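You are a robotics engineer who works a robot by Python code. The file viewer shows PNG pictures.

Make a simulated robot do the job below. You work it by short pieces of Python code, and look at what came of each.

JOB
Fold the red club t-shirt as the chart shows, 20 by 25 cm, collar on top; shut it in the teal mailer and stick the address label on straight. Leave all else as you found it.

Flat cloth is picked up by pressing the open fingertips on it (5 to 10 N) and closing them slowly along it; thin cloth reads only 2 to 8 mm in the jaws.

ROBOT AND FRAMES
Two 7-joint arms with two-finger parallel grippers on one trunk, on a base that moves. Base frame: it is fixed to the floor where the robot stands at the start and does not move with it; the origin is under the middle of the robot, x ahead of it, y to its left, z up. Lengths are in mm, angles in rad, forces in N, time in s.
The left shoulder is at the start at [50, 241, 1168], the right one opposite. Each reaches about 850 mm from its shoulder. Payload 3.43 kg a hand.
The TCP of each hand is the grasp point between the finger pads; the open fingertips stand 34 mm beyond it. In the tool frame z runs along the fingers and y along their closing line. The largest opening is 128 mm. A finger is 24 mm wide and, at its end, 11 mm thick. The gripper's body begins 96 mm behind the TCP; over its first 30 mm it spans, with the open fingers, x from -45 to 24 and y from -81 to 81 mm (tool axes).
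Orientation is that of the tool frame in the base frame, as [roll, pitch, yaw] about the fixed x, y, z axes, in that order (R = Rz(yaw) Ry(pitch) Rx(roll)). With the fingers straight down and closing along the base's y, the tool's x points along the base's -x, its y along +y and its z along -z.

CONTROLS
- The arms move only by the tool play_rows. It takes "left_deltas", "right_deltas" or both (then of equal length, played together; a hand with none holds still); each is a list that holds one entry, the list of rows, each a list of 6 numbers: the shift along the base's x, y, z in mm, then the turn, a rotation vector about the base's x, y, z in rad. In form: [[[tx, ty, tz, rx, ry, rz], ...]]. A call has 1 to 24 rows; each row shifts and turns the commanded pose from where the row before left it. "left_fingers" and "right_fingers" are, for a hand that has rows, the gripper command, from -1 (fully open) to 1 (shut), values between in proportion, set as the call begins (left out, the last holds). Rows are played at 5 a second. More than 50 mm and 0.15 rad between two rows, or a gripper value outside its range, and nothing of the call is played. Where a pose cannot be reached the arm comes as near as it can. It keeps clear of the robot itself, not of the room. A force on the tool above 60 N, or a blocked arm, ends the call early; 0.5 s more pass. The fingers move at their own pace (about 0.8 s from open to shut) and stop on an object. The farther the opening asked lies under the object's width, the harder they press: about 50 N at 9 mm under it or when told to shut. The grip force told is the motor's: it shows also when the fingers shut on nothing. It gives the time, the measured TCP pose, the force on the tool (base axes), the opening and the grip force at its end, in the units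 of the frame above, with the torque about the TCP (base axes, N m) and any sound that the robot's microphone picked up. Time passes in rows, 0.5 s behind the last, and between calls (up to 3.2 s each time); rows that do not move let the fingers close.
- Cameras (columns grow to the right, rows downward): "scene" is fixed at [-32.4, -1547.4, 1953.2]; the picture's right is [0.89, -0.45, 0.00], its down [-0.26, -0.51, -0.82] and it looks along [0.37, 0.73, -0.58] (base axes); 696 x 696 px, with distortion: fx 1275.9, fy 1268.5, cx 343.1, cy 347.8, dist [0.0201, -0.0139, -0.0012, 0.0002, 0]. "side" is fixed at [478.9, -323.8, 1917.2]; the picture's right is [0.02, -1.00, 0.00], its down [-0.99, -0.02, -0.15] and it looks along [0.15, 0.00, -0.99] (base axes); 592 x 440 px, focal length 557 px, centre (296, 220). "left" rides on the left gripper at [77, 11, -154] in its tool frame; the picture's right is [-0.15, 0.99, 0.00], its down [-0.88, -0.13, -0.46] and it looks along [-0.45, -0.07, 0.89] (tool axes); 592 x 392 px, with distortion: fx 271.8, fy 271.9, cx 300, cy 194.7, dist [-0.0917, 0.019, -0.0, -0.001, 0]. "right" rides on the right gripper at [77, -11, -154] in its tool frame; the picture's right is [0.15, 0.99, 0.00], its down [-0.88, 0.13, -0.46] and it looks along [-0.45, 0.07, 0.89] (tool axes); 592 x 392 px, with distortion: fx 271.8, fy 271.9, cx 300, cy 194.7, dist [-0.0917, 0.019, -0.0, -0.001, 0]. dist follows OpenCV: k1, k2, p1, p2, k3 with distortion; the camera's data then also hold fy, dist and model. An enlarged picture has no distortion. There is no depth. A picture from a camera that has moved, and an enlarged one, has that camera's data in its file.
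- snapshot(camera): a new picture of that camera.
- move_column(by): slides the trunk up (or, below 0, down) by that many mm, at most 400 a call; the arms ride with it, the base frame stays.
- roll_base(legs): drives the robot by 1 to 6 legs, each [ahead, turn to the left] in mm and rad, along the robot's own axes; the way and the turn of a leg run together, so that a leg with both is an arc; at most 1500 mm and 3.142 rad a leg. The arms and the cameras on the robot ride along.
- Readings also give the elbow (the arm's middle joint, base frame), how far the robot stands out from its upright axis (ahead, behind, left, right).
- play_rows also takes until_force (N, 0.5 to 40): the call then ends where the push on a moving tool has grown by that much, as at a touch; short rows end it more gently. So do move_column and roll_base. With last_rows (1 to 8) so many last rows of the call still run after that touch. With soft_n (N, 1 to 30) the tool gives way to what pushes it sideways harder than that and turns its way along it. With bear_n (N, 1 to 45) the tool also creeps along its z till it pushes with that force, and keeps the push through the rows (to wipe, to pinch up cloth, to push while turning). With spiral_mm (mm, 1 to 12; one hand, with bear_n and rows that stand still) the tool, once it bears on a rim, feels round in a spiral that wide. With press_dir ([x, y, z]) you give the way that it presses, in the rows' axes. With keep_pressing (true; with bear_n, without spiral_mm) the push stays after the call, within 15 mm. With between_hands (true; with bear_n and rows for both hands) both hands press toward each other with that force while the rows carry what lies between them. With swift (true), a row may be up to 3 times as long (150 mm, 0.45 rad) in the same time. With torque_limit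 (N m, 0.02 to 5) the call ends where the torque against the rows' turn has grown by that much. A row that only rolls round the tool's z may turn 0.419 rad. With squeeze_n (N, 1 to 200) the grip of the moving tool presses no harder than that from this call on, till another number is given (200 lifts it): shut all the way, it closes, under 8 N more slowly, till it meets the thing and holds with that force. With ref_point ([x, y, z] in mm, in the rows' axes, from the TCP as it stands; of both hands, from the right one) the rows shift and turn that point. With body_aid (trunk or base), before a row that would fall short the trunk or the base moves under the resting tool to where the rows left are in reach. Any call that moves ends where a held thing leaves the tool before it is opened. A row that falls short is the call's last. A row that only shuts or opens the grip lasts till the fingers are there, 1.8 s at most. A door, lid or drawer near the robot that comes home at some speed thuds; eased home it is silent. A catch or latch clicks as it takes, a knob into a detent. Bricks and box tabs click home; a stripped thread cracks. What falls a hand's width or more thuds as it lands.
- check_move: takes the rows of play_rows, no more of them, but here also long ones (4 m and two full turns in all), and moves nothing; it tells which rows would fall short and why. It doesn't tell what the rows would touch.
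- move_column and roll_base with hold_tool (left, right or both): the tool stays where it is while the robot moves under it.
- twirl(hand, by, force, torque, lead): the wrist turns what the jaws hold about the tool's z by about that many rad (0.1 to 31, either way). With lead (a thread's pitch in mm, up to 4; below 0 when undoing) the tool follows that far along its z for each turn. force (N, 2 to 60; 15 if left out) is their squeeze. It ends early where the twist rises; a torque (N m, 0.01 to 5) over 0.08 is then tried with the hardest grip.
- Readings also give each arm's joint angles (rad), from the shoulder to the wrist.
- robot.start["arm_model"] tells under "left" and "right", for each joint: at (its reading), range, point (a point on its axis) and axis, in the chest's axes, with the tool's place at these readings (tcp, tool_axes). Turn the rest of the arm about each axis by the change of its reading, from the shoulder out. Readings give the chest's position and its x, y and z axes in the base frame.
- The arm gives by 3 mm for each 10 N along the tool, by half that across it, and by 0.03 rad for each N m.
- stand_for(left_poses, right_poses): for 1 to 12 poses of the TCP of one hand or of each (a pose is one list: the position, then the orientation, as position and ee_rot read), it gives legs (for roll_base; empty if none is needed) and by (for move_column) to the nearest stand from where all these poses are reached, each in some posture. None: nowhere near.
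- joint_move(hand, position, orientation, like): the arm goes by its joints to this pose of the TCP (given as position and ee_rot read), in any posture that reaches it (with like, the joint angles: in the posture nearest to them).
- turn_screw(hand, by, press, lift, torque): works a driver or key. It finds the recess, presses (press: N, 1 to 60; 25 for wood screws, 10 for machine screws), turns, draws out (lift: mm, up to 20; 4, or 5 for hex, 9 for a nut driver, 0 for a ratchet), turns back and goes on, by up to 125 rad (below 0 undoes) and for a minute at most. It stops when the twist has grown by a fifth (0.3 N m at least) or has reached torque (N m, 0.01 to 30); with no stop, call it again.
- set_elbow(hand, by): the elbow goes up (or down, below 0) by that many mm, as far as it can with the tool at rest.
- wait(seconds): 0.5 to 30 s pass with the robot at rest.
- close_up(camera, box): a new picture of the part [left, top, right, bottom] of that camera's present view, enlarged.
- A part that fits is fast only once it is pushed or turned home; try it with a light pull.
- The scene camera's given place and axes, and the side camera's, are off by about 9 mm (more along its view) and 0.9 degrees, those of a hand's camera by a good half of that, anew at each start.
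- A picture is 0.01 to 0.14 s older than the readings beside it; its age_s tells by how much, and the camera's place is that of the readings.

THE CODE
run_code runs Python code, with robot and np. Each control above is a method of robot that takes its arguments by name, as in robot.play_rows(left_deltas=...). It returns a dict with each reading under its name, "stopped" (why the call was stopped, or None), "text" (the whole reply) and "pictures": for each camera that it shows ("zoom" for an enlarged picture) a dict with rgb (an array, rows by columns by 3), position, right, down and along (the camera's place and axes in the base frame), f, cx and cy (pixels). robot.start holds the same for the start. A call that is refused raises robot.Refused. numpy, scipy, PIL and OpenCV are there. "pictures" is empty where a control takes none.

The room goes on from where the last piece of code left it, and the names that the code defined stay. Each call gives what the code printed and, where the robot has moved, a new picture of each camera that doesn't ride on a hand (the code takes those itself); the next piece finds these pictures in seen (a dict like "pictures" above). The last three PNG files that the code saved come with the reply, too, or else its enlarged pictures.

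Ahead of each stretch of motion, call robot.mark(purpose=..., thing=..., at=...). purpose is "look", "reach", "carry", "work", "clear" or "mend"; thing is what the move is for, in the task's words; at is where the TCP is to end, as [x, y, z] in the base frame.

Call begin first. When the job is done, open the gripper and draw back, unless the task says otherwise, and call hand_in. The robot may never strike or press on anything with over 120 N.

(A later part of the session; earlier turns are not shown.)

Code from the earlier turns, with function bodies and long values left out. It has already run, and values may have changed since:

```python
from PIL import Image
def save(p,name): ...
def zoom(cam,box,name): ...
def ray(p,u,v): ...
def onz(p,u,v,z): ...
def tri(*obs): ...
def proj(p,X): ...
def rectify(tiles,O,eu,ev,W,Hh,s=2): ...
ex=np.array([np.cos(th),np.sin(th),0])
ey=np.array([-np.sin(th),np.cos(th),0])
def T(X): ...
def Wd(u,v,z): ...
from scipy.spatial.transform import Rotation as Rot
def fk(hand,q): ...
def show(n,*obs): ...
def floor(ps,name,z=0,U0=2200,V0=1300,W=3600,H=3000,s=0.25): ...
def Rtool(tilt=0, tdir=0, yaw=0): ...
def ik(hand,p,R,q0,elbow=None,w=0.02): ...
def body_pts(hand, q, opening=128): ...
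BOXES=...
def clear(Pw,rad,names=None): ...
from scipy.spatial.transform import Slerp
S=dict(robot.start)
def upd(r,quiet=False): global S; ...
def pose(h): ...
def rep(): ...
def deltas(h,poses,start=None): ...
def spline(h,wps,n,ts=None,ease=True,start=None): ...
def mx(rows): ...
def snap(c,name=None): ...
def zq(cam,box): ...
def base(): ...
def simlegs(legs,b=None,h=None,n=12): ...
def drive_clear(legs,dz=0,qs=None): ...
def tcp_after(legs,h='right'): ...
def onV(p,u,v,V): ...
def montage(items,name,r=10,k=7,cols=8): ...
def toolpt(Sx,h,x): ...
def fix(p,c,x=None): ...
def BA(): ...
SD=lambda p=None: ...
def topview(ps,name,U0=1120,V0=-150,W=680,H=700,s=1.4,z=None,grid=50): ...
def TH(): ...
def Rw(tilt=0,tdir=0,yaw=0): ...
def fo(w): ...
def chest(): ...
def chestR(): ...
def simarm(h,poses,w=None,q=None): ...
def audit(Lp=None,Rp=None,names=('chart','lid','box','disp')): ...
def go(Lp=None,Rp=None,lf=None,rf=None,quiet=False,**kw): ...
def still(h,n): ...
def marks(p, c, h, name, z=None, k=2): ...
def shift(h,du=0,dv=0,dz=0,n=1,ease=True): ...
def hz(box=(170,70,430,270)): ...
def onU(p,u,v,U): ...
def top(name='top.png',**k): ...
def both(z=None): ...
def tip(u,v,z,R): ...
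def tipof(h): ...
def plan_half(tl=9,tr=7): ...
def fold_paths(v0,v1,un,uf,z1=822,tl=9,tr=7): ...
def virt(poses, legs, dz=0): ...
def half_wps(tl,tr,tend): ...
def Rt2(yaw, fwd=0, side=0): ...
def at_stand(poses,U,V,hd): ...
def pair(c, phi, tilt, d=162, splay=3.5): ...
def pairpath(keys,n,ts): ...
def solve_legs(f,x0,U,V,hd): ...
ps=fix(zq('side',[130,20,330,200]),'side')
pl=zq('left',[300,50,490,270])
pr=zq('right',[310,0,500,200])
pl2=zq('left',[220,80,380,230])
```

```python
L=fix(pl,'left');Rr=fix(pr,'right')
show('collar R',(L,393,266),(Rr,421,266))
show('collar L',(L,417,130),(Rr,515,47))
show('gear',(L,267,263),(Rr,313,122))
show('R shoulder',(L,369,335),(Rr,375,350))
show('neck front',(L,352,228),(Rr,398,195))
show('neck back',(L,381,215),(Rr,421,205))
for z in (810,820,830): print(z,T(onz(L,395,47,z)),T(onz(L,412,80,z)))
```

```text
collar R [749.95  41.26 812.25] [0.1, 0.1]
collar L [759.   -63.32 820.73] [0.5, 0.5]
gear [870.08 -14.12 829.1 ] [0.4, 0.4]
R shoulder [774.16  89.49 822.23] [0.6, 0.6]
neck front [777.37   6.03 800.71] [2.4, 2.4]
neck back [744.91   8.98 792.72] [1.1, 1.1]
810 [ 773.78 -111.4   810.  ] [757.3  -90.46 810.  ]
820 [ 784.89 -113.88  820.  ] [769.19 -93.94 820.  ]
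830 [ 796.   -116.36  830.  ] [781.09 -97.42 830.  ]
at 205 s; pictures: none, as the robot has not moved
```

```python
BX=dict(H=np.array([715,0.5,871.]),yaw=-0.6)
def BR(): # box axes in base frame: columns = u (to front), v, z
    return np.array([ex,ey,[0,0,1.]]).T@Rot.from_euler('z',BX['yaw'],degrees=True).as_matrix()
def Bw(u,v,z): return Wd(*BX['H'])+BR()@np.array([u,v,z],float)
def Bl(X): return (BR().T@(np.asarray(X,float)-Wd(*BX['H']))).round(1)
def lidpose(sg,cam,th,phi,s=269,r=35,vc=144,pitch=0):
    t=np.radians(th);f=np.radians(phi)
    a=np.array([np.cos(t),0,np.sin(t)]);n=np.array([np.sin(t),0,-np.cos(t)]);v=np.array([0,sg,0.])
    w=v*np.cos(f)+n*np.sin(f)
    P=s*a+vc*v+r*w
    c,s_=np.cos(np.radians(pitch)),np.sin(np.radians(pitch))
    z=-a*c+w*s_; x=cam*(w*c+a*s_)
    R=BR()@np.array([x,np.cross(z,x),z]).T
    return Bw(*P),R
def liftpath(h,sg,cam,n=20):
    p,R=pose(h)
    return spline(h,[(p-60*R[:,2],R),(Wd(880,sg*135,1130),Slerp([0,1],Rot.from_matrix([R,lidpose(sg,cam,90,0)[1]]))(0.55).as_matrix()),lidpose(sg,cam,90,0,s=420)],n)
def fullpath(h,sg,cam):
    P=liftpath(h,sg,cam)
    k=[len(P)]
    P+=[lidpose(sg,cam,90,0,s=s) for s in np.linspace(420,269,6)[1:]];k.append(len(P))
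    P+=[lidpose(sg,cam,90,f) for f in np.linspace(0,120,14)[1:]];k.append(len(P))
    P+=[lidpose(sg,cam,t,103) for t in np.linspace(90,15,12)];k.append(len(P))
    P+=[lidpose(sg,cam,t,90,s=s) for t,s in zip(np.linspace(15,0,5),np.linspace(269,345,5))];k.append(len(P))
    return P,k
for h,sg,cam in (('left',-1,1),('right',1,-1),('right',1,1)):
    P,k=fullpath(h,sg,cam)
    o=simarm(h,P,w=20)
    print(h,cam)
    for i in k: print('  ',i,o[i-1][0].round(2),round(max(x[1] for x in o[:i]),1))
```

```text
left 1
   20 [ 2.07 -0.01 -1.69  0.13  1.76 -1.91 -1.4 ] 26.3
   25 [ 1.85 -0.03 -1.94  0.13  1.98 -1.79 -1.41] 26.3
   38 [ 1.83 -0.15 -1.36  0.05  1.41 -1.87  0.75] 26.3
   50 [ 1.07  0.53 -2.32  2.29 -0.58 -1.99  2.29] 156.2
   55 [ 0.52  0.54 -2.19  1.86 -1.2  -1.99  2.04] 156.2
right -1
   20 [ 2.06 -0.04 -1.56  0.13 -1.51  1.9  -1.39] 28.0
   25 [ 1.83 -0.05 -1.58  0.13 -1.51  1.8  -1.39] 28.0
   38 [ 1.84 -0.18 -1.69  0.05 -1.38  1.85  0.76] 28.0
   50 [ 1.56  0.01 -2.55  2.31 -2.84  1.99  2.92] 152.8
   55 [ 1.32 -0.02 -2.55  2.14 -2.84  1.99  2.71] 152.8
right 1
   20 [ 2.21  0.48 -1.77  1.55 -1.57  1.44 -2.98] 90.7
   25 [ 2.41  0.29 -2.55  1.77 -1.64  0.67 -2.98] 90.7
   38 [ 1.8   0.05 -1.44  0.54 -1.57  1.84 -2.13] 90.7
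   50 [ 1.56  0.01 -2.55  2.31 -2.84  1.99 -0.22] 90.7
   55 [ 1.32 -0.02 -2.55  2.15 -2.84  1.99 -0.43] 90.7
at 205 s; pictures: none, as the robot has not moved
```

```python
def simarm2(h,poses,q=None,U=1364,V=-4,hd=179,dz=0,w=20):
    pp=[(p-[0,0,dz],R) for p,R in at_stand(poses,U,V,hd)]
    return simarm(h,pp,w=w,q=q)
def fullpath(h,sg,cam):
    p,R=pose(h)
    P0=lidpose(sg,cam,68,0)
    Rm=Slerp([0,1],Rot.from_matrix([R,P0[1]]))(0.5).as_matrix()
    P=spline(h,[(p-60*R[:,2],R),(Wd(880,sg*200,1080),Rm),(Wd(760,sg*250,1150),P0[1]),(Wd(730,sg*180,1145),P0[1])],16)
    k=[len(P)]
    P+=spline(h,[P0],4,start=P[-1]);k.append(len(P))
    P+=[lidpose(sg,cam,68,f) for f in np.linspace(0,120,10)[1:]];k.append(len(P))
    P+=[lidpose(sg,cam,t,103) for t in np.linspace(68,15,9)];k.append(len(P))
    P+=[lidpose(sg,cam,t,90,s=s,pitch=pi) for t,s,pi in zip(np.linspace(15,0,4),np.linspace(269,345,4),np.linspace(0,15,4))];k.append(len(P))
    return P,k
for U,dz in ((1364,0),(1450,0),(1450,-100),(1550,0)):
  for h,sg,cam in (('left',-1,1),('right',1,-1)):
    P,k=fullpath(h,sg,cam)
    o=simarm2(h,P,U=U,dz=dz)
    print(U,dz,h,cam)
    for j,i in zip([0]+k,k): print('  ',i,o[i-1][0].round(2),round(max(x[1] for x in o[j:i]),1))
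```

```text
1364 0 left 1
   16 [ 1.76  0.53 -1.42  1.29  1.39 -1.58 -0.81] 0.0
   20 [ 1.73  0.71 -1.41  1.74  1.4  -1.61 -0.56] 0.0
   29 [ 1.63  0.6  -1.31  1.82  1.33 -1.71  1.7 ] 0.0
   38 [ 1.07  0.53 -2.32  2.29 -0.58 -1.99  2.29] 16.4
   42 [ 0.69  0.56 -2.29  2.1  -0.9  -1.99  2.04] 0.0
1364 0 right -1
   16 [ 1.85  0.48 -1.58  1.25 -1.64  1.49 -0.81] 0.0
   20 [ 1.86  0.68 -1.58  1.72 -1.65  1.51 -0.53] 0.0
   29 [ 1.8   0.58 -1.52  1.8  -1.7   1.56  1.73] 0.0
   38 [ 1.56  0.01 -2.55  2.31 -2.84  1.99  2.92] 18.8
   42 [ 1.32  0.   -2.55  2.23 -2.84  1.99  2.7 ] 37.2
1450 0 left 1
   16 [ 1.78  0.21 -1.45  0.62  1.4  -1.48 -1.16] 0.0
   20 [ 1.73  0.54 -1.45  1.32  1.39 -1.53 -0.79] 0.0
   29 [ 1.64  0.47 -1.33  1.43  1.28 -1.62  1.46] 0.0
   38 [ 0.98  0.68 -1.97  2.14 -0.55 -1.61  2.14] 0.0
   42 [ 0.82  0.61 -2.16  2.04 -0.75 -1.76  2.07] 0.0
1450 0 right -1
   16 [ 1.81  0.12 -1.58  0.49 -1.61  1.43 -1.21] 0.0
   20 [ 1.83  0.49 -1.61  1.29 -1.65  1.44 -0.77] 0.0
   29 [ 1.78  0.43 -1.55  1.4  -1.72  1.49  1.49] 0.0
   38 [ 1.62  0.04 -2.55  2.11 -2.84  1.82  2.86] 14.8
   42 [ 1.35 -0.01 -2.55  2.05 -2.84  1.99  2.67] 23.5
1450 -100 left 1
   16 [ 1.96 -0.02 -1.46  0.13  1.46 -1.56 -1.42] 5.6
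   20 [ 1.97 -0.07 -1.14  0.05  1.14 -1.78 -1.44] 30.7
   29 [ 1.95 -0.2  -0.42  0.05  0.42 -1.85  0.75] 44.1
   38 [ 1.13  0.75 -1.83  2.4  -0.35 -1.7   1.96] 153.2
   42 [ 0.97  0.69 -2.11  2.37 -0.67 -1.86  1.87] 0.0
1450 -100 right -1
   16 [ 1.96 -0.05 -1.51  0.13 -1.63  1.53 -1.4 ] 8.9
   20 [ 1.98 -0.1  -1.6   0.05 -1.53  1.76 -1.42] 28.8
   29 [ 1.99 -0.21 -2.05  0.05 -1.08  1.79  0.78] 41.8
   38 [ 1.92  0.11 -2.55  2.37 -2.84  1.78  2.88] 131.7
   42 [ 1.65  0.04 -2.55  2.38 -2.84  1.99  2.7 ] 16.0
1550 0 left 1
   16 [ 1.76 -0.01 -1.61  0.13  1.57 -1.18 -1.42] 35.4
   20 [ 1.81  0.13 -1.78  0.45  1.71 -1.35 -1.25] 27.3
   29 [ 1.86  0.18 -1.85  0.76  1.72 -1.3   1.1 ] 0.0
   38 [ 1.35  0.53 -2.2   1.88 -0.27 -1.43  2.4 ] 0.0
   42 [ 1.18  0.46 -2.36  1.87 -0.41 -1.62  2.32] 0.0
1550 0 right -1
   16 [ 1.75 -0.04 -1.51  0.13 -1.68  1.16 -1.4 ] 39.4
   20 [ 1.78  0.04 -1.67  0.32 -1.53  1.37 -1.29] 30.9
   29 [ 1.8   0.12 -1.7   0.69 -1.55  1.36  1.09] 0.0
   38 [ 1.69  0.08 -2.55  1.83 -2.84  1.48  2.75] 12.6
   42 [ 1.46  0.03 -2.55  1.84 -2.84  1.7   2.58] 20.1
at 205 s; pictures: none, as the robot has not moved
```

```python
p,R=pose('left')
robot.mark(purpose='carry',thing='red club t-shirt',at=(p+Wd(-7,0,-2)).round().tolist())
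go(shift('left',-7,0,-2,2),shift('right',-7,0,-2,2),quiet=True)
def outpath(h,sg):
    p,R=pose(h)
    return still(h,2)+spline(h,[(p-24*R[:,2]+Wd(2,0,0),R),(p-50*R[:,2]+Wd(14,0,0),R),(p-130*R[:,2]+Wd(10,sg*25,15),R)],10,ts=[.33,.58,1])
Lp=outpath('left',-1);Rp=outpath('right',1)
robot.mark(purpose='clear',thing='red club t-shirt',at=Lp[-1][0].round().tolist())
go(Lp,Rp,lf=fo(22),rf=fo(22))
ps=fix(zq('side',[130,20,330,200]),'side')
a=topview([ps],'top.png',U0=1030,V0=200,W=400,H=360,s=2.4,z=828)
pl,pr=hz((130,0,530,280))
```

```text
t 213.9 stopped None base [1319.8, -345.5, 2.871] chest z 1220.0 out [380.0, 280.0, 490.0, 490.0]
  left T [1011.8 -113.7 1010.4] F [ 0.1 -0.1  0.6] w 22.2 g 0.1 elb [1057. -428. 1219.] q [ 1.56  0.72 -1.51  2.46  1.26 -1.61  0.15]
  right T [1014.2  118.9 1010.1] F [ 0.1 -0.3  0.5] w 21.8 g 0.1 elb [1072.  431. 1257.] q [ 1.73  0.71 -1.67  2.44 -1.84  1.48  0.17]
["left joints allow a turn about the tool's z of: [3.142, -2.967]", "right joints allow a turn about the tool's z of: [2.967, -3.142]"]
at 214 s; pictures: scene, side, top.png, hands.png
```

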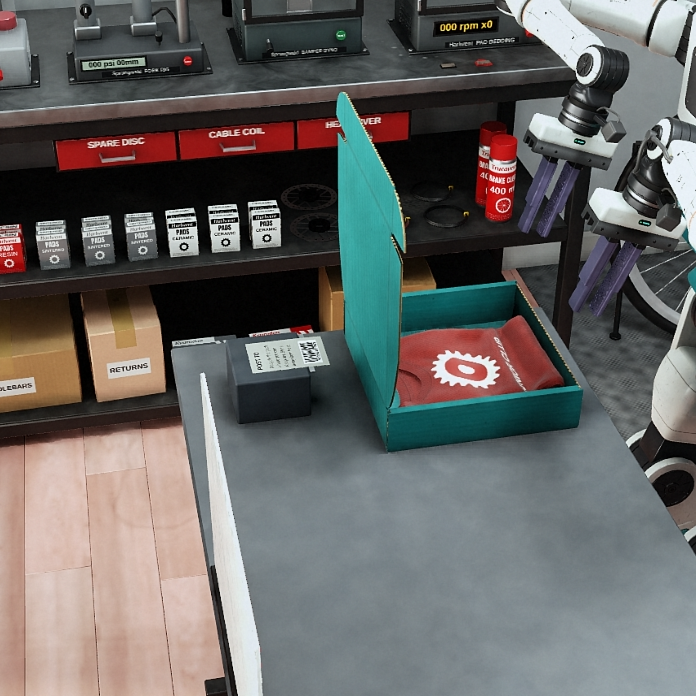

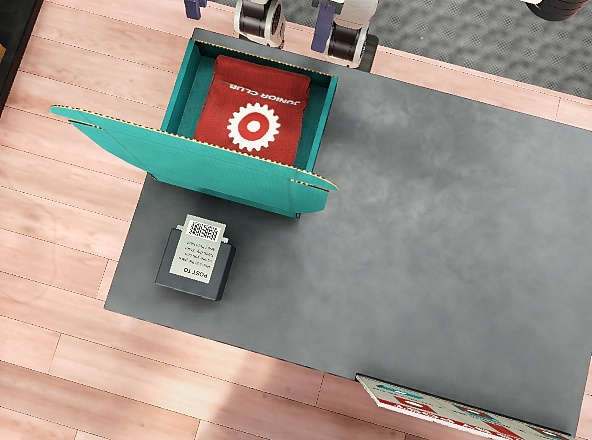

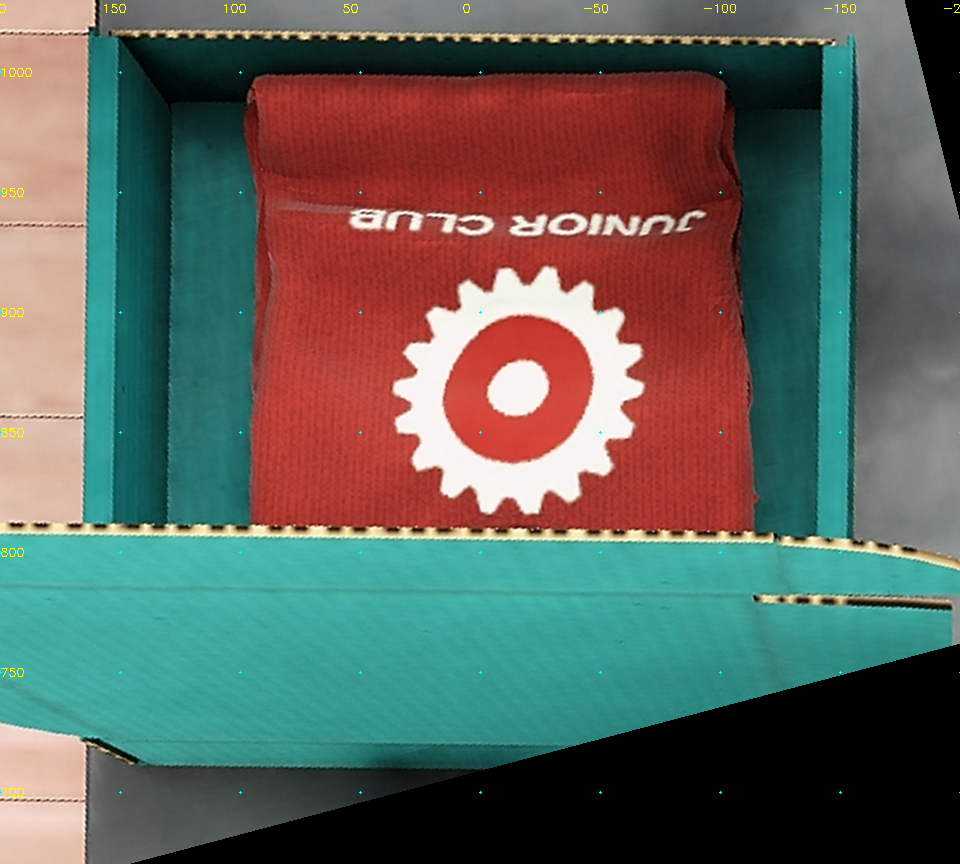

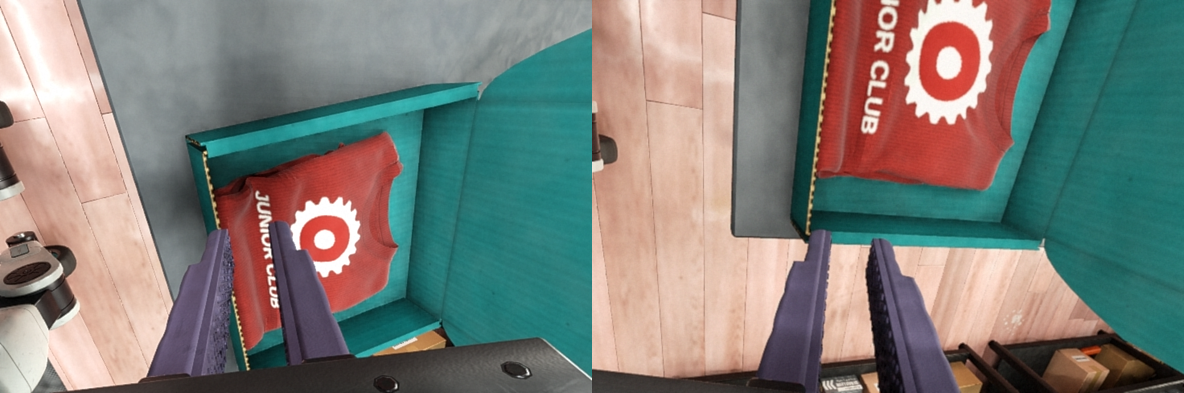

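```python
pc=fix(zq('scene',[370,270,600,450]),'scene'); save(pc,'sc.png')
pl=fix(zq('left',[250,80,450,280]),'left'); save(pl,'l.png')
save(ps,'s.png')
```

```text
at 214 s; pictures: sc.png, l.png, s.png
```

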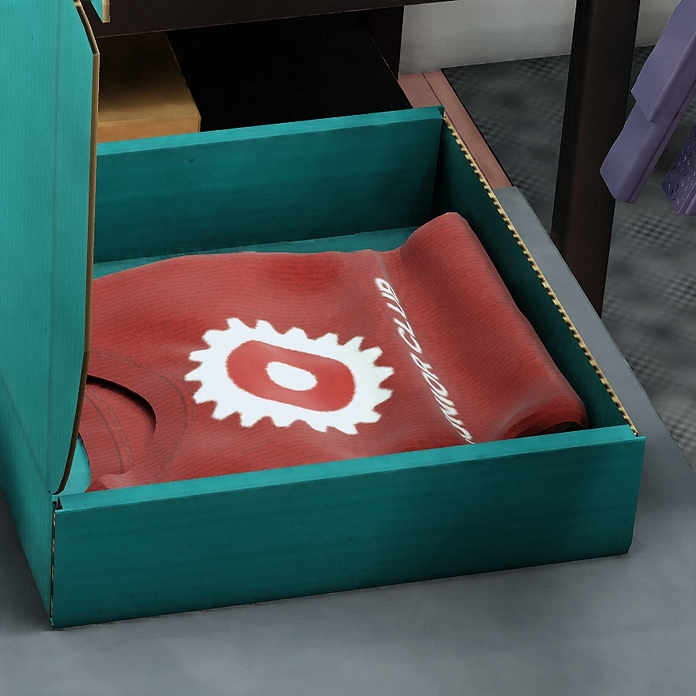

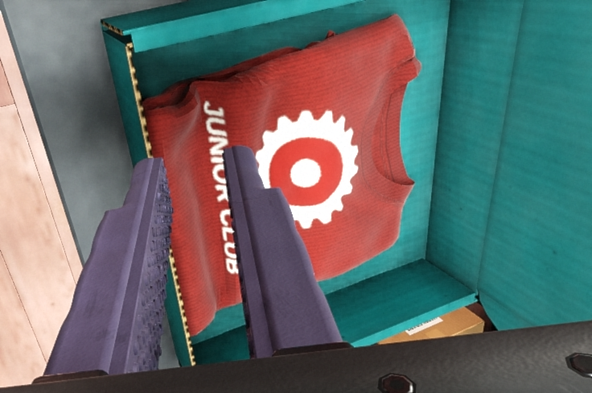

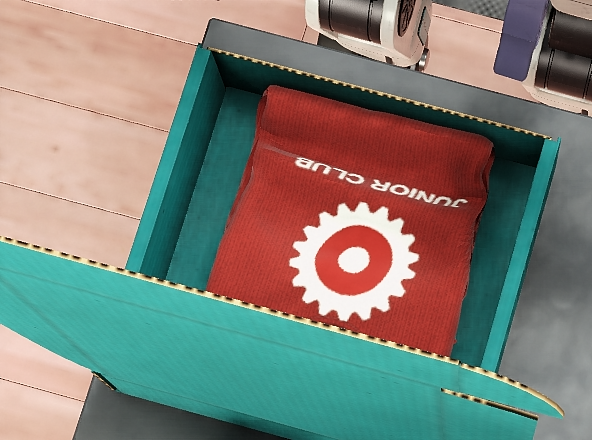

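```python
show('fold R',(pc,455,212),(ps,268,86))
show('fold L',(pc,585,410),(ps,491,140))
show('gear',(pc,291,376),(ps,355,260),(pl,305,172))
show('front corner L',(pc,645,438),(ps,560,140),(pl,104,22))
show('front corner R',(pc,440,108),(ps,199,43))
for u,v in ((418,62),(414,184)): print(T(onz(pl,u,v,813)))
pA=fix(zq('scene',[320,80,440,280]),'scene');save(pA,'a.png')
pB=fix(zq('side',[40,90,350,230]),'side');save(pB,'b.png')
```

```text
fold R [991.1   92.04 840.26] [0.6, 0.6]
fold L [ 990.06 -100.87  848.39] [0.0, 0.0]
gear [868.82 -15.37 827.69] [0.5, 1.3, 1.4]
front corner L [ 999.89 -156.33  866.35] [3.7, 2.8, 5.1]
front corner R [1000.16  149.21  869.14] [0.9, 0.9]
[752.91 -70.86 813.  ]
[748.93  41.69 813.  ]
at 214 s; pictures: a.png, b.png
```

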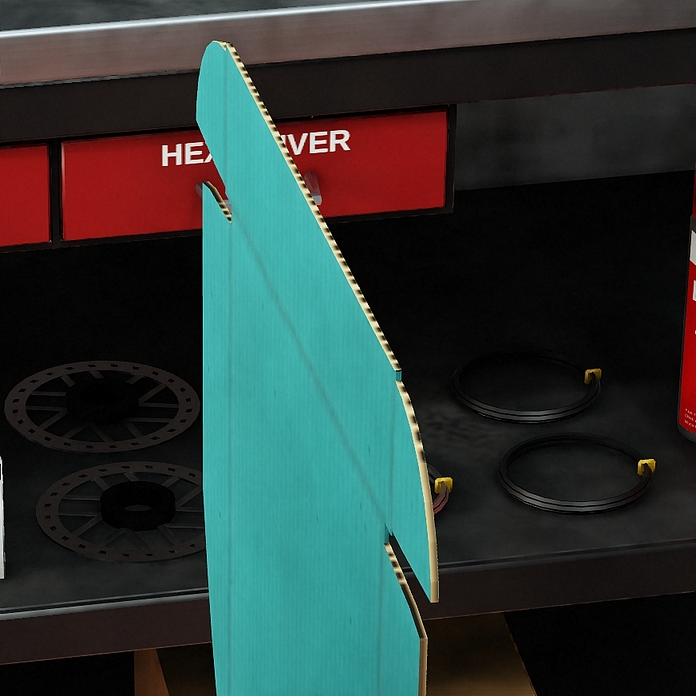

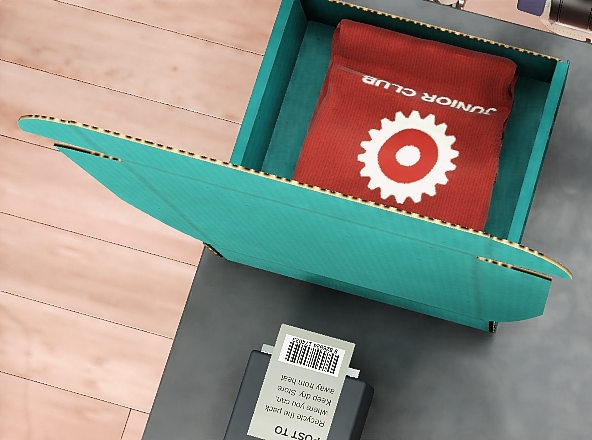

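```python
def Rlid(sg,th): return lidpose(sg,1,th,0)[1]
def hov(sg,U=830,V=280,z=1150,th=75): return (Wd(U,sg*V,z),Rlid(sg,th))
c=np.array(S['chest position'],float);Rc=chestR()
ql=np.array(S['left_joint angles']);qr=np.array(S['right_joint angles'])
PL,rL=body_pts('left',ql,22);PL=PL@Rc.T+c
for U,V,z in ((830,280,1150),(900,280,1120),(950,260,1100),(800,300,1170)):
    p,R=hov(1,U,V,z)
    q,e,er,_=ik('right',Rc.T@(p-c),Rc.T@R,np.array([1.7,0.5,-1.45,1.3,1.4,-1.55,-0.7]))
    print(U,V,z,q.round(2),round(e,1))
    for t in np.linspace(0,1,9):
        qq=qr+(q-qr)*t;P,r=body_pts('right',qq,22);P=P@Rc.T+c
        tc=Rc@fk('right',qq)[0]+c
        print('   ',T(tc).round(),{k:round(v) for k,v in clear(P,r,('lid','box')).items()},round((np.linalg.norm(P[:,None]-PL[None],axis=2)-r[:,None]-rL[None]).min()))
```

```text
830 280 1150 [ 1.79  0.85 -1.38  1.6   1.55 -1.73 -0.83] 0.0
    [1014.  118. 1010.] {'lid': 245, 'box': 96} 90
    [1070.   34. 1033.] {'lid': 254, 'box': 132} 77
    [1072.  -46. 1127.] {'lid': 245, 'box': 226} -4
    [ 997.  -79. 1247.] {'lid': 202, 'box': 313} 21
    [ 871.  -39. 1334.] {'lid': 143, 'box': 357} 164
    [ 753.   60. 1344.] {'lid': 91, 'box': 367} 242
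    [ 700.  172. 1283.] {'lid': 26, 'box': 351} 293
    [ 733.  249. 1198.] {'lid': 20, 'box': 297} 315
    [ 830.  280. 1150.] {'lid': 79, 'box': 267} 322
900 280 1120 [ 1.76  1.03 -1.38  1.94  1.58 -1.71 -0.67] 0.0
    [1014.  118. 1010.] {'lid': 245, 'box': 96} 90
    [1084.   40. 1031.] {'lid': 266, 'box': 135} 81
    [1103.  -34. 1121.] {'lid': 271, 'box': 229} 9
    [1043.  -67. 1235.] {'lid': 243, 'box': 300} -14
    [ 929.  -36. 1314.] {'lid': 190, 'box': 338} 137
    [ 817.   50. 1318.] {'lid': 93, 'box': 345} 204
    [ 766.  152. 1255.] {'lid': 15, 'box': 326} 252
    [ 800.  233. 1170.] {'lid': 37, 'box': 265} 283
    [ 900.  280. 1120.] {'lid': 132, 'box': 241} 311
950 260 1100 [ 1.75  1.09 -1.38  2.16  1.6  -1.69 -0.51] 0.0
    [1014.  118. 1010.] {'lid': 245, 'box': 96} 90
    [1095.   43. 1029.] {'lid': 275, 'box': 139} 83
    [1126.  -28. 1116.] {'lid': 292, 'box': 234} 17
    [1081.  -64. 1226.] {'lid': 265, 'box': 292} -22
    [ 977.  -44. 1300.] {'lid': 218, 'box': 326} 89
    [ 871.   27. 1301.] {'lid': 129, 'box': 331} 171
    [ 819.  119. 1236.] {'lid': 61, 'box': 310} 213
    [ 851.  201. 1151.] {'lid': 86, 'box': 238} 249
    [ 950.  260. 1100.] {'lid': 174, 'box': 213} 287
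800 300 1170 [ 1.82  0.79 -1.38  1.41  1.53 -1.75 -0.96] 0.0
    [1014.  118. 1010.] {'lid': 245, 'box': 96} 90
    [1060.   31. 1035.] {'lid': 246, 'box': 132} 77
    [1051.  -50. 1132.] {'lid': 228, 'box': 228} -7
    [ 966.  -80. 1258.] {'lid': 176, 'box': 324} 53
    [ 834.  -29. 1350.] {'lid': 117, 'box': 372} 186
    [ 716.   85. 1364.] {'lid': 75, 'box': 384} 279
    [ 668.  205. 1303.] {'lid': 52, 'box': 372} 321
    [ 704.  280. 1218.] {'lid': 51, 'box': 328} 322
    [ 800.  300. 1170.] {'lid': 82, 'box': 294} 322
at 214 s; pictures: none, as the robot has not moved
```

```python
Lp=spline('left',[hov(-1,820,265,1150,76)],10)
audit(Lp,None,('lid','box','chart'))
robot.mark(purpose='reach',thing='left wing of the teal mailer',at=Lp[-1][0].round().tolist())
go(Lp,None,lf=fo(50))
p,R=hov(1,940,270,1110,76)
c=np.array(S['chest position'],float);Rc=chestR()
q,e,er,_=ik('right',Rc.T@(p-c),Rc.T@R,np.array([1.7,0.5,-1.45,1.3,1.4,-1.55,-0.7]))
robot.mark(purpose='reach',thing='right wing of the teal mailer',at=p.round().tolist())
try:
    r=robot.joint_move(hand='right',position=p.tolist(),orientation=Rot.from_matrix(R).as_euler('xyz').tolist(),like=q.tolist());upd(r);print(r['text'][:300])
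except robot.Refused as e: print('refused',e)
```

```text
left err 0.0 {'chart': 330, 'lid': 63, 'box': 103} qend [ 1.78  0.83 -1.37  1.58  1.55 -1.75 -0.82] step (np.float64(35.8), np.float64(0.015))
every row is in reach
t 216.4 stopped None base [1319.8, -345.5, 2.871] chest z 1222.0 out [580.0, 280.0, 520.0, 490.0]
  left T [ 819.6 -265.5 1149.9] F [1.2 0.2 1.5] w 50.2 g 0.1 elb [1084. -455. 1272.] q [ 1.78  0.83 -1.37  1.58  1.55 -1.75 -0.82]
  right T [1014.3  118.7 1010.1] F [ 0.3 -0.   0.6] w 21.8 g 0.0 elb [1071.  430. 1257.] q [ 1.72  0.7  -1.67  2.44 -1.85  1.48  0.17]
["left joints allow a turn about the tool's z of: [2.094, -3.84]"]
t 221.8 stopped None base [1319.8, -345.5, 2.871] chest z 1222.8 out [580.0, 280.0, 520.0, 570.0]
  left T [ 819.8 -265.2 1149.9] F [ 0.4  0.4 -0.2] w 50.2 g 0.0 elb [1084. -455. 1273.] q [ 1.78  0.84 -1.37  1.59  1.54 -1.75 -0.82]
  right T [ 940.1  270.1 1110.4] F [ 0.2 -0.4  1. ] w 21.8 g 0.1 elb [1160.  508. 1254.] q [ 1.74  1.08 -1.35  2.1   1.61 -1.71 -0.56]
time: 221.8
left_position: [727.3, -462.0, 1149.9]
left_ee_rot: [2.897, -0.002, -1.834]
left_wrist_force: [0.5, 0.3, -0.2]
left_torque: [0.19, 0.07, 0.04]
left_width: 50.2
left_grasp_force: 0.0
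left_joint angles: [1.778, 0.836, -1.368, 1.587, 1.545, -1.749, -0.819]
left_elbow: [936.0, -712.0, 1273.0
at 222 s; pictures: scene, side
```

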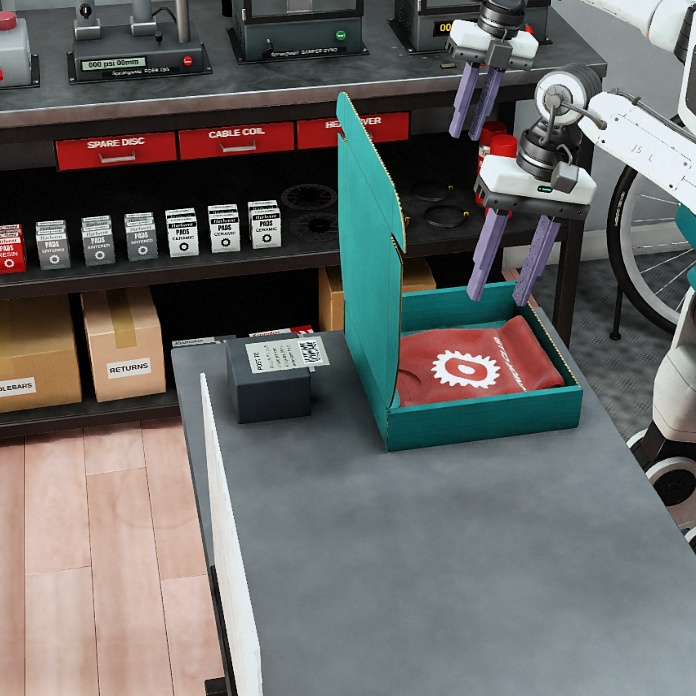

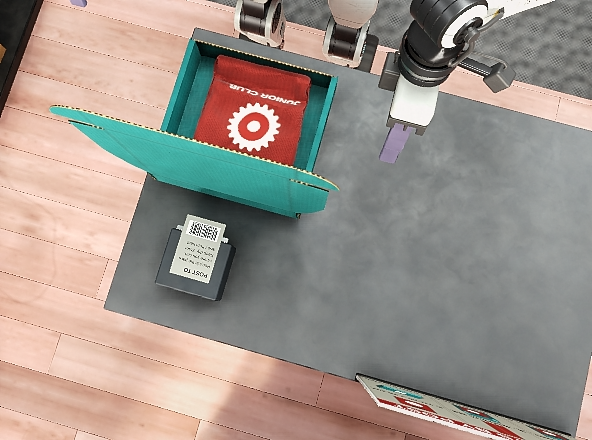

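```python
hl=snap('left');hr=snap('right')
Image.fromarray(np.hstack([hl['rgb'],hr['rgb']])).save('hands.png')
pl=fix(zq('left',[310,90,592,330]),'left');save(pl,'l.png')
pr=fix(zq('right',[0,90,330,340]),'right');save(pr,'r.png')
```

```text
at 222 s; pictures: hands.png, l.png, r.png
```

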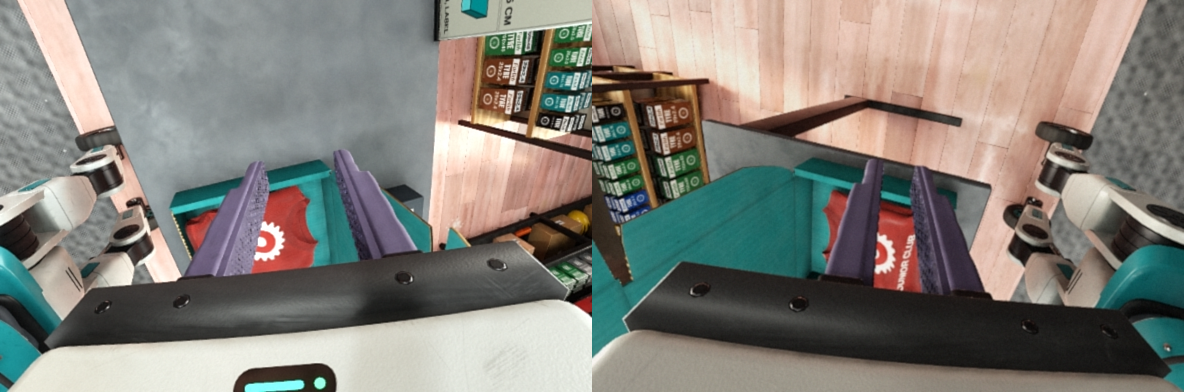

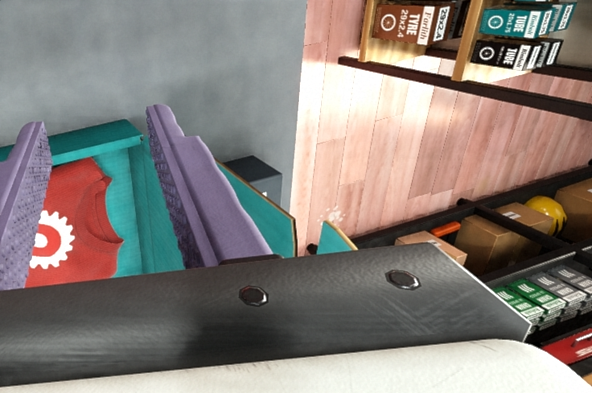

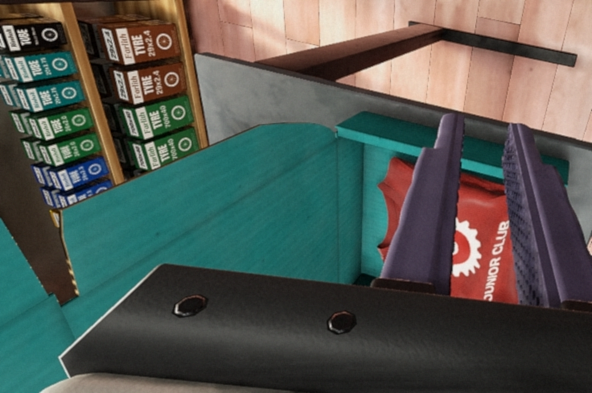

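```python
show('L wing tip',(pl,293,217),(pA,424,638),(pB,551,279))
show('L ear tip',(pl,325,222),(pA,436,601))
show('R wing tip',(pr,62,210),(pA,203,182),(pB,55,145))
show('R wing root',(pr,78,296),(pA,230,220),(pB,121,160))
show('L wing root',(pA,388,545),(pB,478,258))
show('L flap top',(pA,399,371),(pB,504,240))
pC=fix(zq('scene',[330,230,450,460]),'scene');save(pC,'c.png')
pD=fix(zq('side',[130,150,340,240]),'side');save(pD,'d.png')
print(pC['rgb'].shape)
```

```text
L wing tip [ 712.47 -194.89 1138.97] [0.5, 0.5, 0.1]
L ear tip [ 712.87 -206.56 1161.71] [0.2, 0.2]
R wing tip [ 715.88  195.43 1139.11] [0.5, 0.4, 0.8]
R wing root [ 715.59  138.7  1147.87] [0.5, 0.7, 0.4]
L wing root [ 712.59 -138.95 1146.61] [0.3, 0.3]
L flap top [ 710.54 -158.19 1228.34] [0.4, 0.4]
(696, 696, 3)
at 222 s; pictures: c.png, d.png
```

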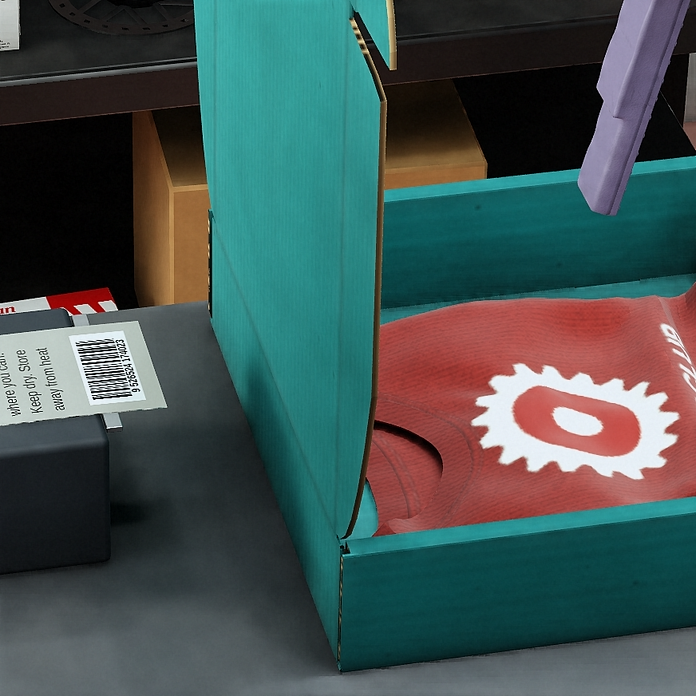

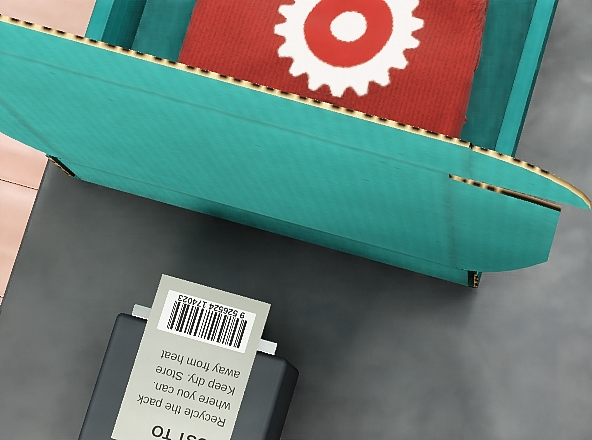

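```python
show('L hinge',(pC,344,538),(pD,468,270))
show('R hinge',(pr,337,138),(pD,78,180))
BX=dict(H=np.array([714.2,0,873.]),yaw=-0.55)
def appr(h,sg):
    R=Rlid(sg,77)
    return spline(h,[(Wd(735,sg*258,1148),R),(Wd(711+sg*2,sg*232,1146),R),(Wd(713+sg*2,sg*190,1144),R),(Wd(735,sg*180,1142),R),lidpose(sg,1,77,0,s=270)],20,ts=[.3,.46,.68,.82,1])
Lp=appr('left',-1);Rp=appr('right',1)
for a,b in zip(Lp,Rp):print(T(a[0]).round(),T(b[0]).round())
audit(Lp,Rp,('box','chart'))
```

```text
L hinge [ 712.4  -146.48  876.29] [0.9, 0.9]
R hinge [706.32 129.88 858.37] [0.3, 0.3]
[ 810. -267. 1150.] [ 912.  271. 1116.]
[ 798. -268. 1150.] [ 879.  271. 1123.]
[ 785. -268. 1149.] [ 844.  270. 1130.]
[ 771. -267. 1149.] [ 810.  268. 1137.]
[ 758. -265. 1149.] [ 777.  265. 1143.]
[ 745. -262. 1148.] [ 750.  261. 1147.]
[ 733. -257. 1148.] [ 732.  257. 1148.]
[ 721. -248. 1147.] [ 721.  248. 1147.]
[ 711. -237. 1146.] [ 714.  236. 1146.]
[ 707. -224. 1146.] [ 712.  225. 1146.]
[ 707. -209. 1145.] [ 712.  211. 1145.]
[ 708. -196. 1145.] [ 713.  198. 1145.]
[ 712. -189. 1144.] [ 715.  189. 1144.]
[ 720. -185. 1143.] [ 722.  184. 1143.]
[ 731. -181. 1142.] [ 732.  181. 1142.]
[ 741. -179. 1141.] [ 741.  179. 1141.]
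[ 750. -178. 1140.] [ 750.  178. 1140.]
[ 759. -178. 1139.] [ 760.  178. 1139.]
[ 767. -179. 1137.] [ 769.  178. 1137.]
[ 773. -180. 1136.] [ 777.  178. 1136.]
left err 0.0 {'chart': 223, 'box': 219} qend [ 1.76  0.54 -1.4   1.33  1.5  -1.71 -0.78] step (np.float64(15.2), np.float64(0.003))
right err 0.0 {'chart': 544, 'box': 223} qend [ 1.77  0.49 -1.42  1.3   1.51 -1.7  -0.77] step (np.float64(35.6), np.float64(0.004))
arm-arm 252
every row is in reach
at 222 s; pictures: scene, side
```

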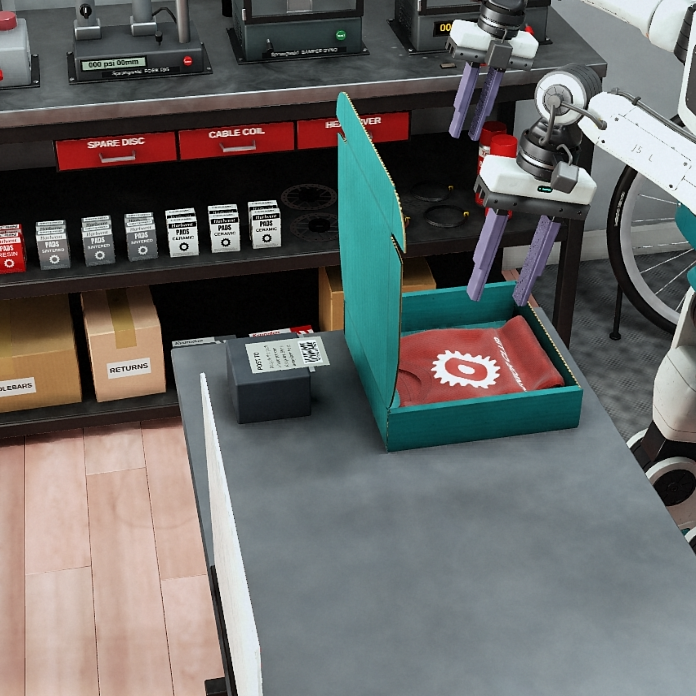

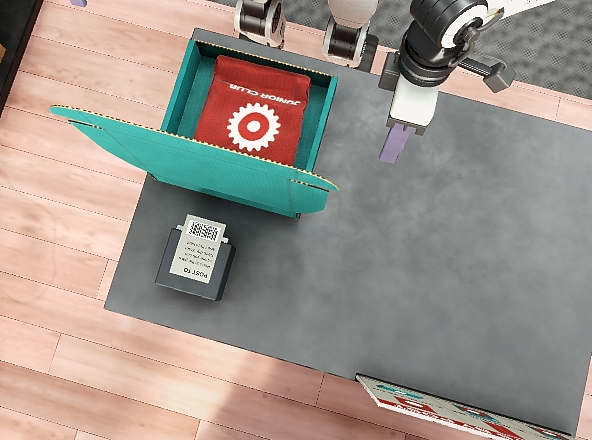

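```python
BX=dict(H=np.array([714.2,0,875.]),yaw=-0.55)
Lp=appr('left',-1);Rp=appr('right',1)
robot.mark(purpose='reach',thing='wings of the teal mailer',at=Lp[-1][0].round().tolist())
go(Lp,Rp,lf=fo(50),rf=fo(50))
pl,pr=hz((130,60,470,290))
pc=fix(zq('scene',[300,60,620,460]),'scene'); save(pc,'sc.png')
```

```text
t 226.3 stopped None base [1319.8, -345.5, 2.871] chest z 1222.2 out [630.0, 280.0, 450.0, 440.0]
  left T [ 773.9 -179.5 1138.2] F [-0.4  0.6  1.4] w 50.2 g 0.1 elb [1032. -381. 1275.] q [ 1.75  0.55 -1.38  1.34  1.49 -1.72 -0.78]
  right T [ 776.6  178.  1137.5] F [ 1.6 -0.   0. ] w 49.8 g 0.1 elb [1039.  373. 1274.] q [ 1.74  0.48 -1.37  1.3   1.48 -1.72 -0.78]
["left joints allow a turn about the tool's z of: [2.094, -3.84]", "right joints allow a turn about the tool's z of: [3.84, -2.094]"]
at 227 s; pictures: scene, side, hands.png, sc.png
```

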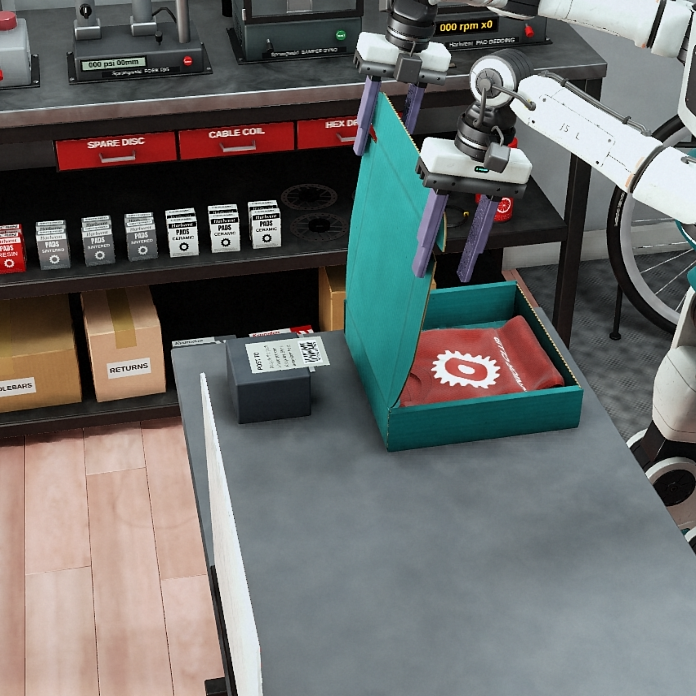

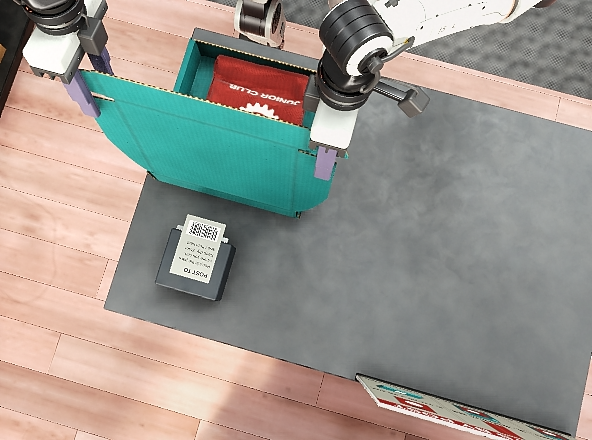

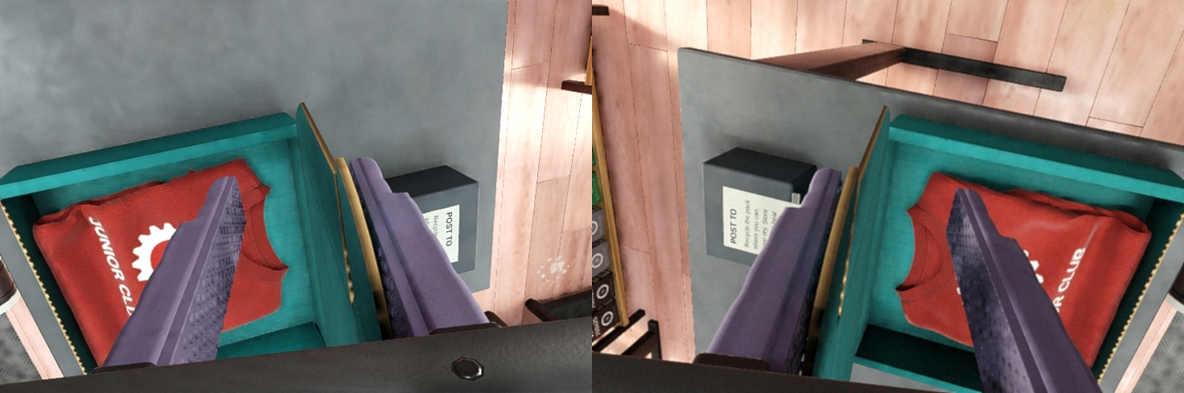

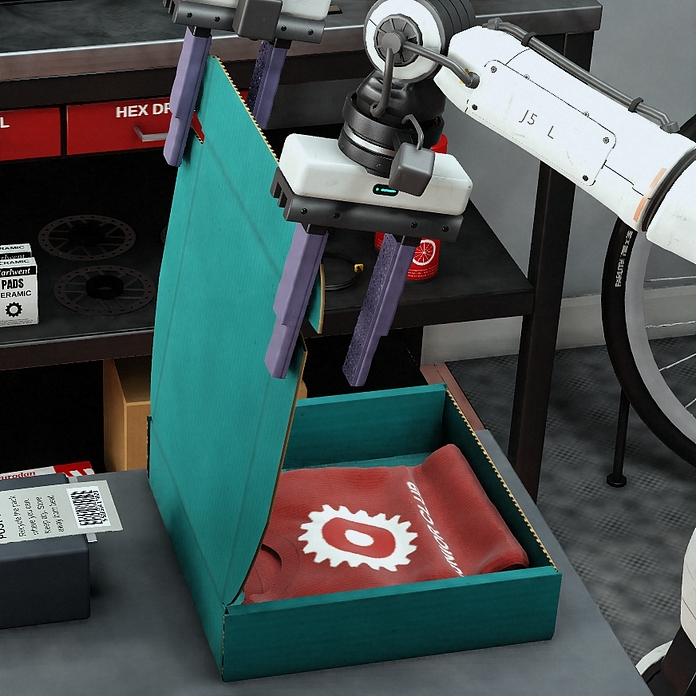

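```python
def ez(n):
    s=np.arange(1,n+1)/n;return 0.6*s+0.4*(0.5-0.5*np.cos(np.pi*s))
def foldpath(sg):
    return [lidpose(sg,1,77,0,s=270,r=r) for r in (36,37,38)]+[lidpose(sg,1,77-8*s,116*s,s=270,r=38) for s in ez(19)]
Lp=foldpath(-1);Rp=foldpath(1)
audit(Lp,Rp,('box','chart'))
robot.mark(purpose='work',thing='wings and ears of the teal mailer',at=Lp[-1][0].round().tolist())
go(Lp,Rp,lf=fo(9.5),rf=fo(9.5),squeeze_n=12)
pl,pr=hz((130,60,470,290))
pc=fix(zq('scene',[300,60,620,460]),'scene'); save(pc,'sc.png')
```

```text
left err 0.0 {'chart': 302, 'box': 200} qend [ 1.66  0.6  -1.31  1.79  1.36 -1.72  1.61] step (np.float64(6.8), np.float64(0.131))
right err 0.0 {'chart': 550, 'box': 200} qend [ 1.64  0.54 -1.29  1.77  1.34 -1.73  1.62] step (np.float64(6.8), np.float64(0.131))
arm-arm 94
every row is in reach
t 231.3 stopped stopped in row 19 (left hand): the held thing left the tool; the commanded pose is now the measured one base [1319.8, -345.5, 2.871] chest z 1221.3 out [540.0, 280.0, 470.0, 460.0]
  left T [ 840.6 -139.8 1115.6] F [-0.4 -0.2  1. ] w 8.8 g 5.2 elb [1043. -405. 1255.] q [ 1.68  0.63 -1.34  1.78  1.41 -1.69  1.32]
  right T [ 843.9  137.  1117.2] F [-0.5  1.8  0.4] w 7.3 g 37.5 elb [1048.  396. 1255.] q [ 1.68  0.57 -1.33  1.75  1.39 -1.71  1.32]
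["left joints allow a turn about the tool's z of: [4.189, -1.745]", "right joints allow a turn about the tool's z of: [1.745, -4.189]", 'stopped in row 19 (left hand): the held thing left the tool; the commanded pose is now the measured one']
at 231 s; pictures: scene, side, hands.png, sc.png
```

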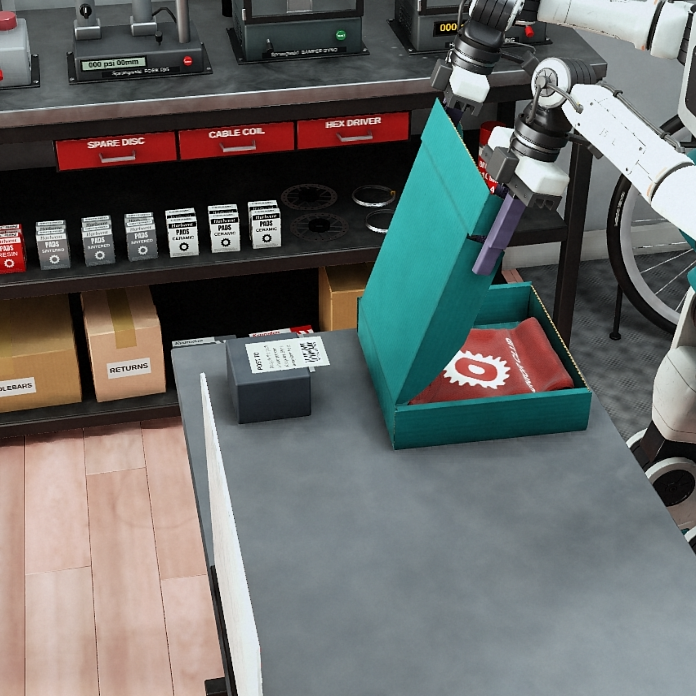

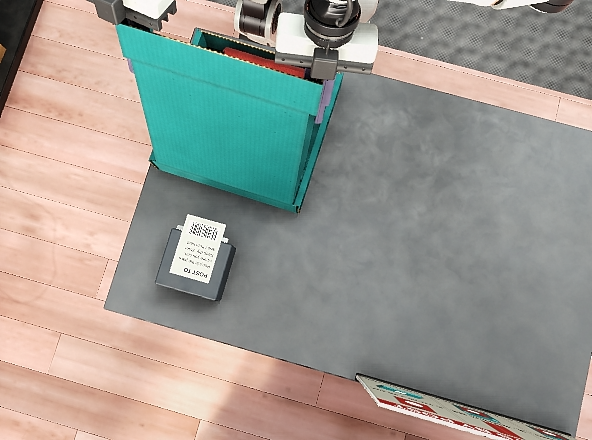

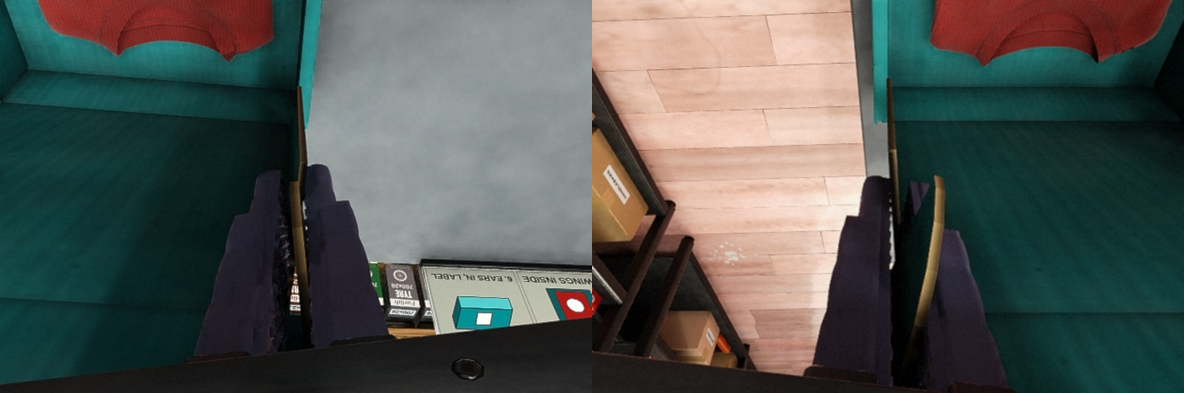

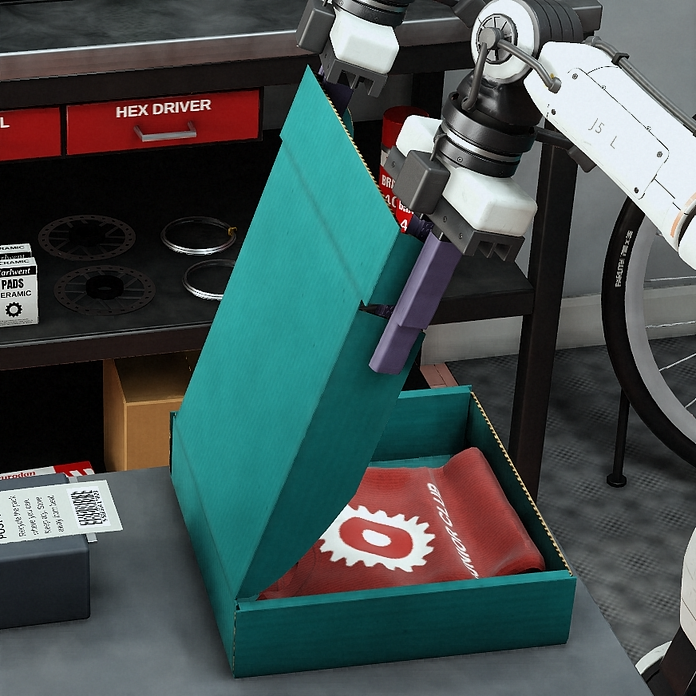

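```python
rep();print(S['left_torque'],S['right_torque'])
pr=fix(zq('right',[220,100,400,290]),'right');save(pr,'r.png')
pl=fix(zq('left',[210,100,390,290]),'left');save(pl,'l.png')
ps=fix(zq('side',[100,0,380,220]),'side');save(ps,'s.png')
```

```text
t 231.3 stopped stopped in row 19 (left hand): the held thing left the tool; the commanded pose is now the measured one base [1319.8, -345.5, 2.871] chest z 1221.3 out [540.0, 280.0, 470.0, 460.0]
  left T [ 840.6 -139.8 1115.6] F [-0.4 -0.2  1. ] w 8.8 g 5.2 elb [1043. -405. 1255.] q [ 1.68  0.63 -1.34  1.78  1.41 -1.69  1.32]
  right T [ 843.9  137.  1117.2] F [-0.5  1.8  0.4] w 7.3 g 37.5 elb [1048.  396. 1255.] q [ 1.68  0.57 -1.33  1.75  1.39 -1.71  1.32]
[0.07, -0.05, 0.01] [-0.19, -0.1, 0.25]
at 231 s; pictures: r.png, l.png, s.png
```

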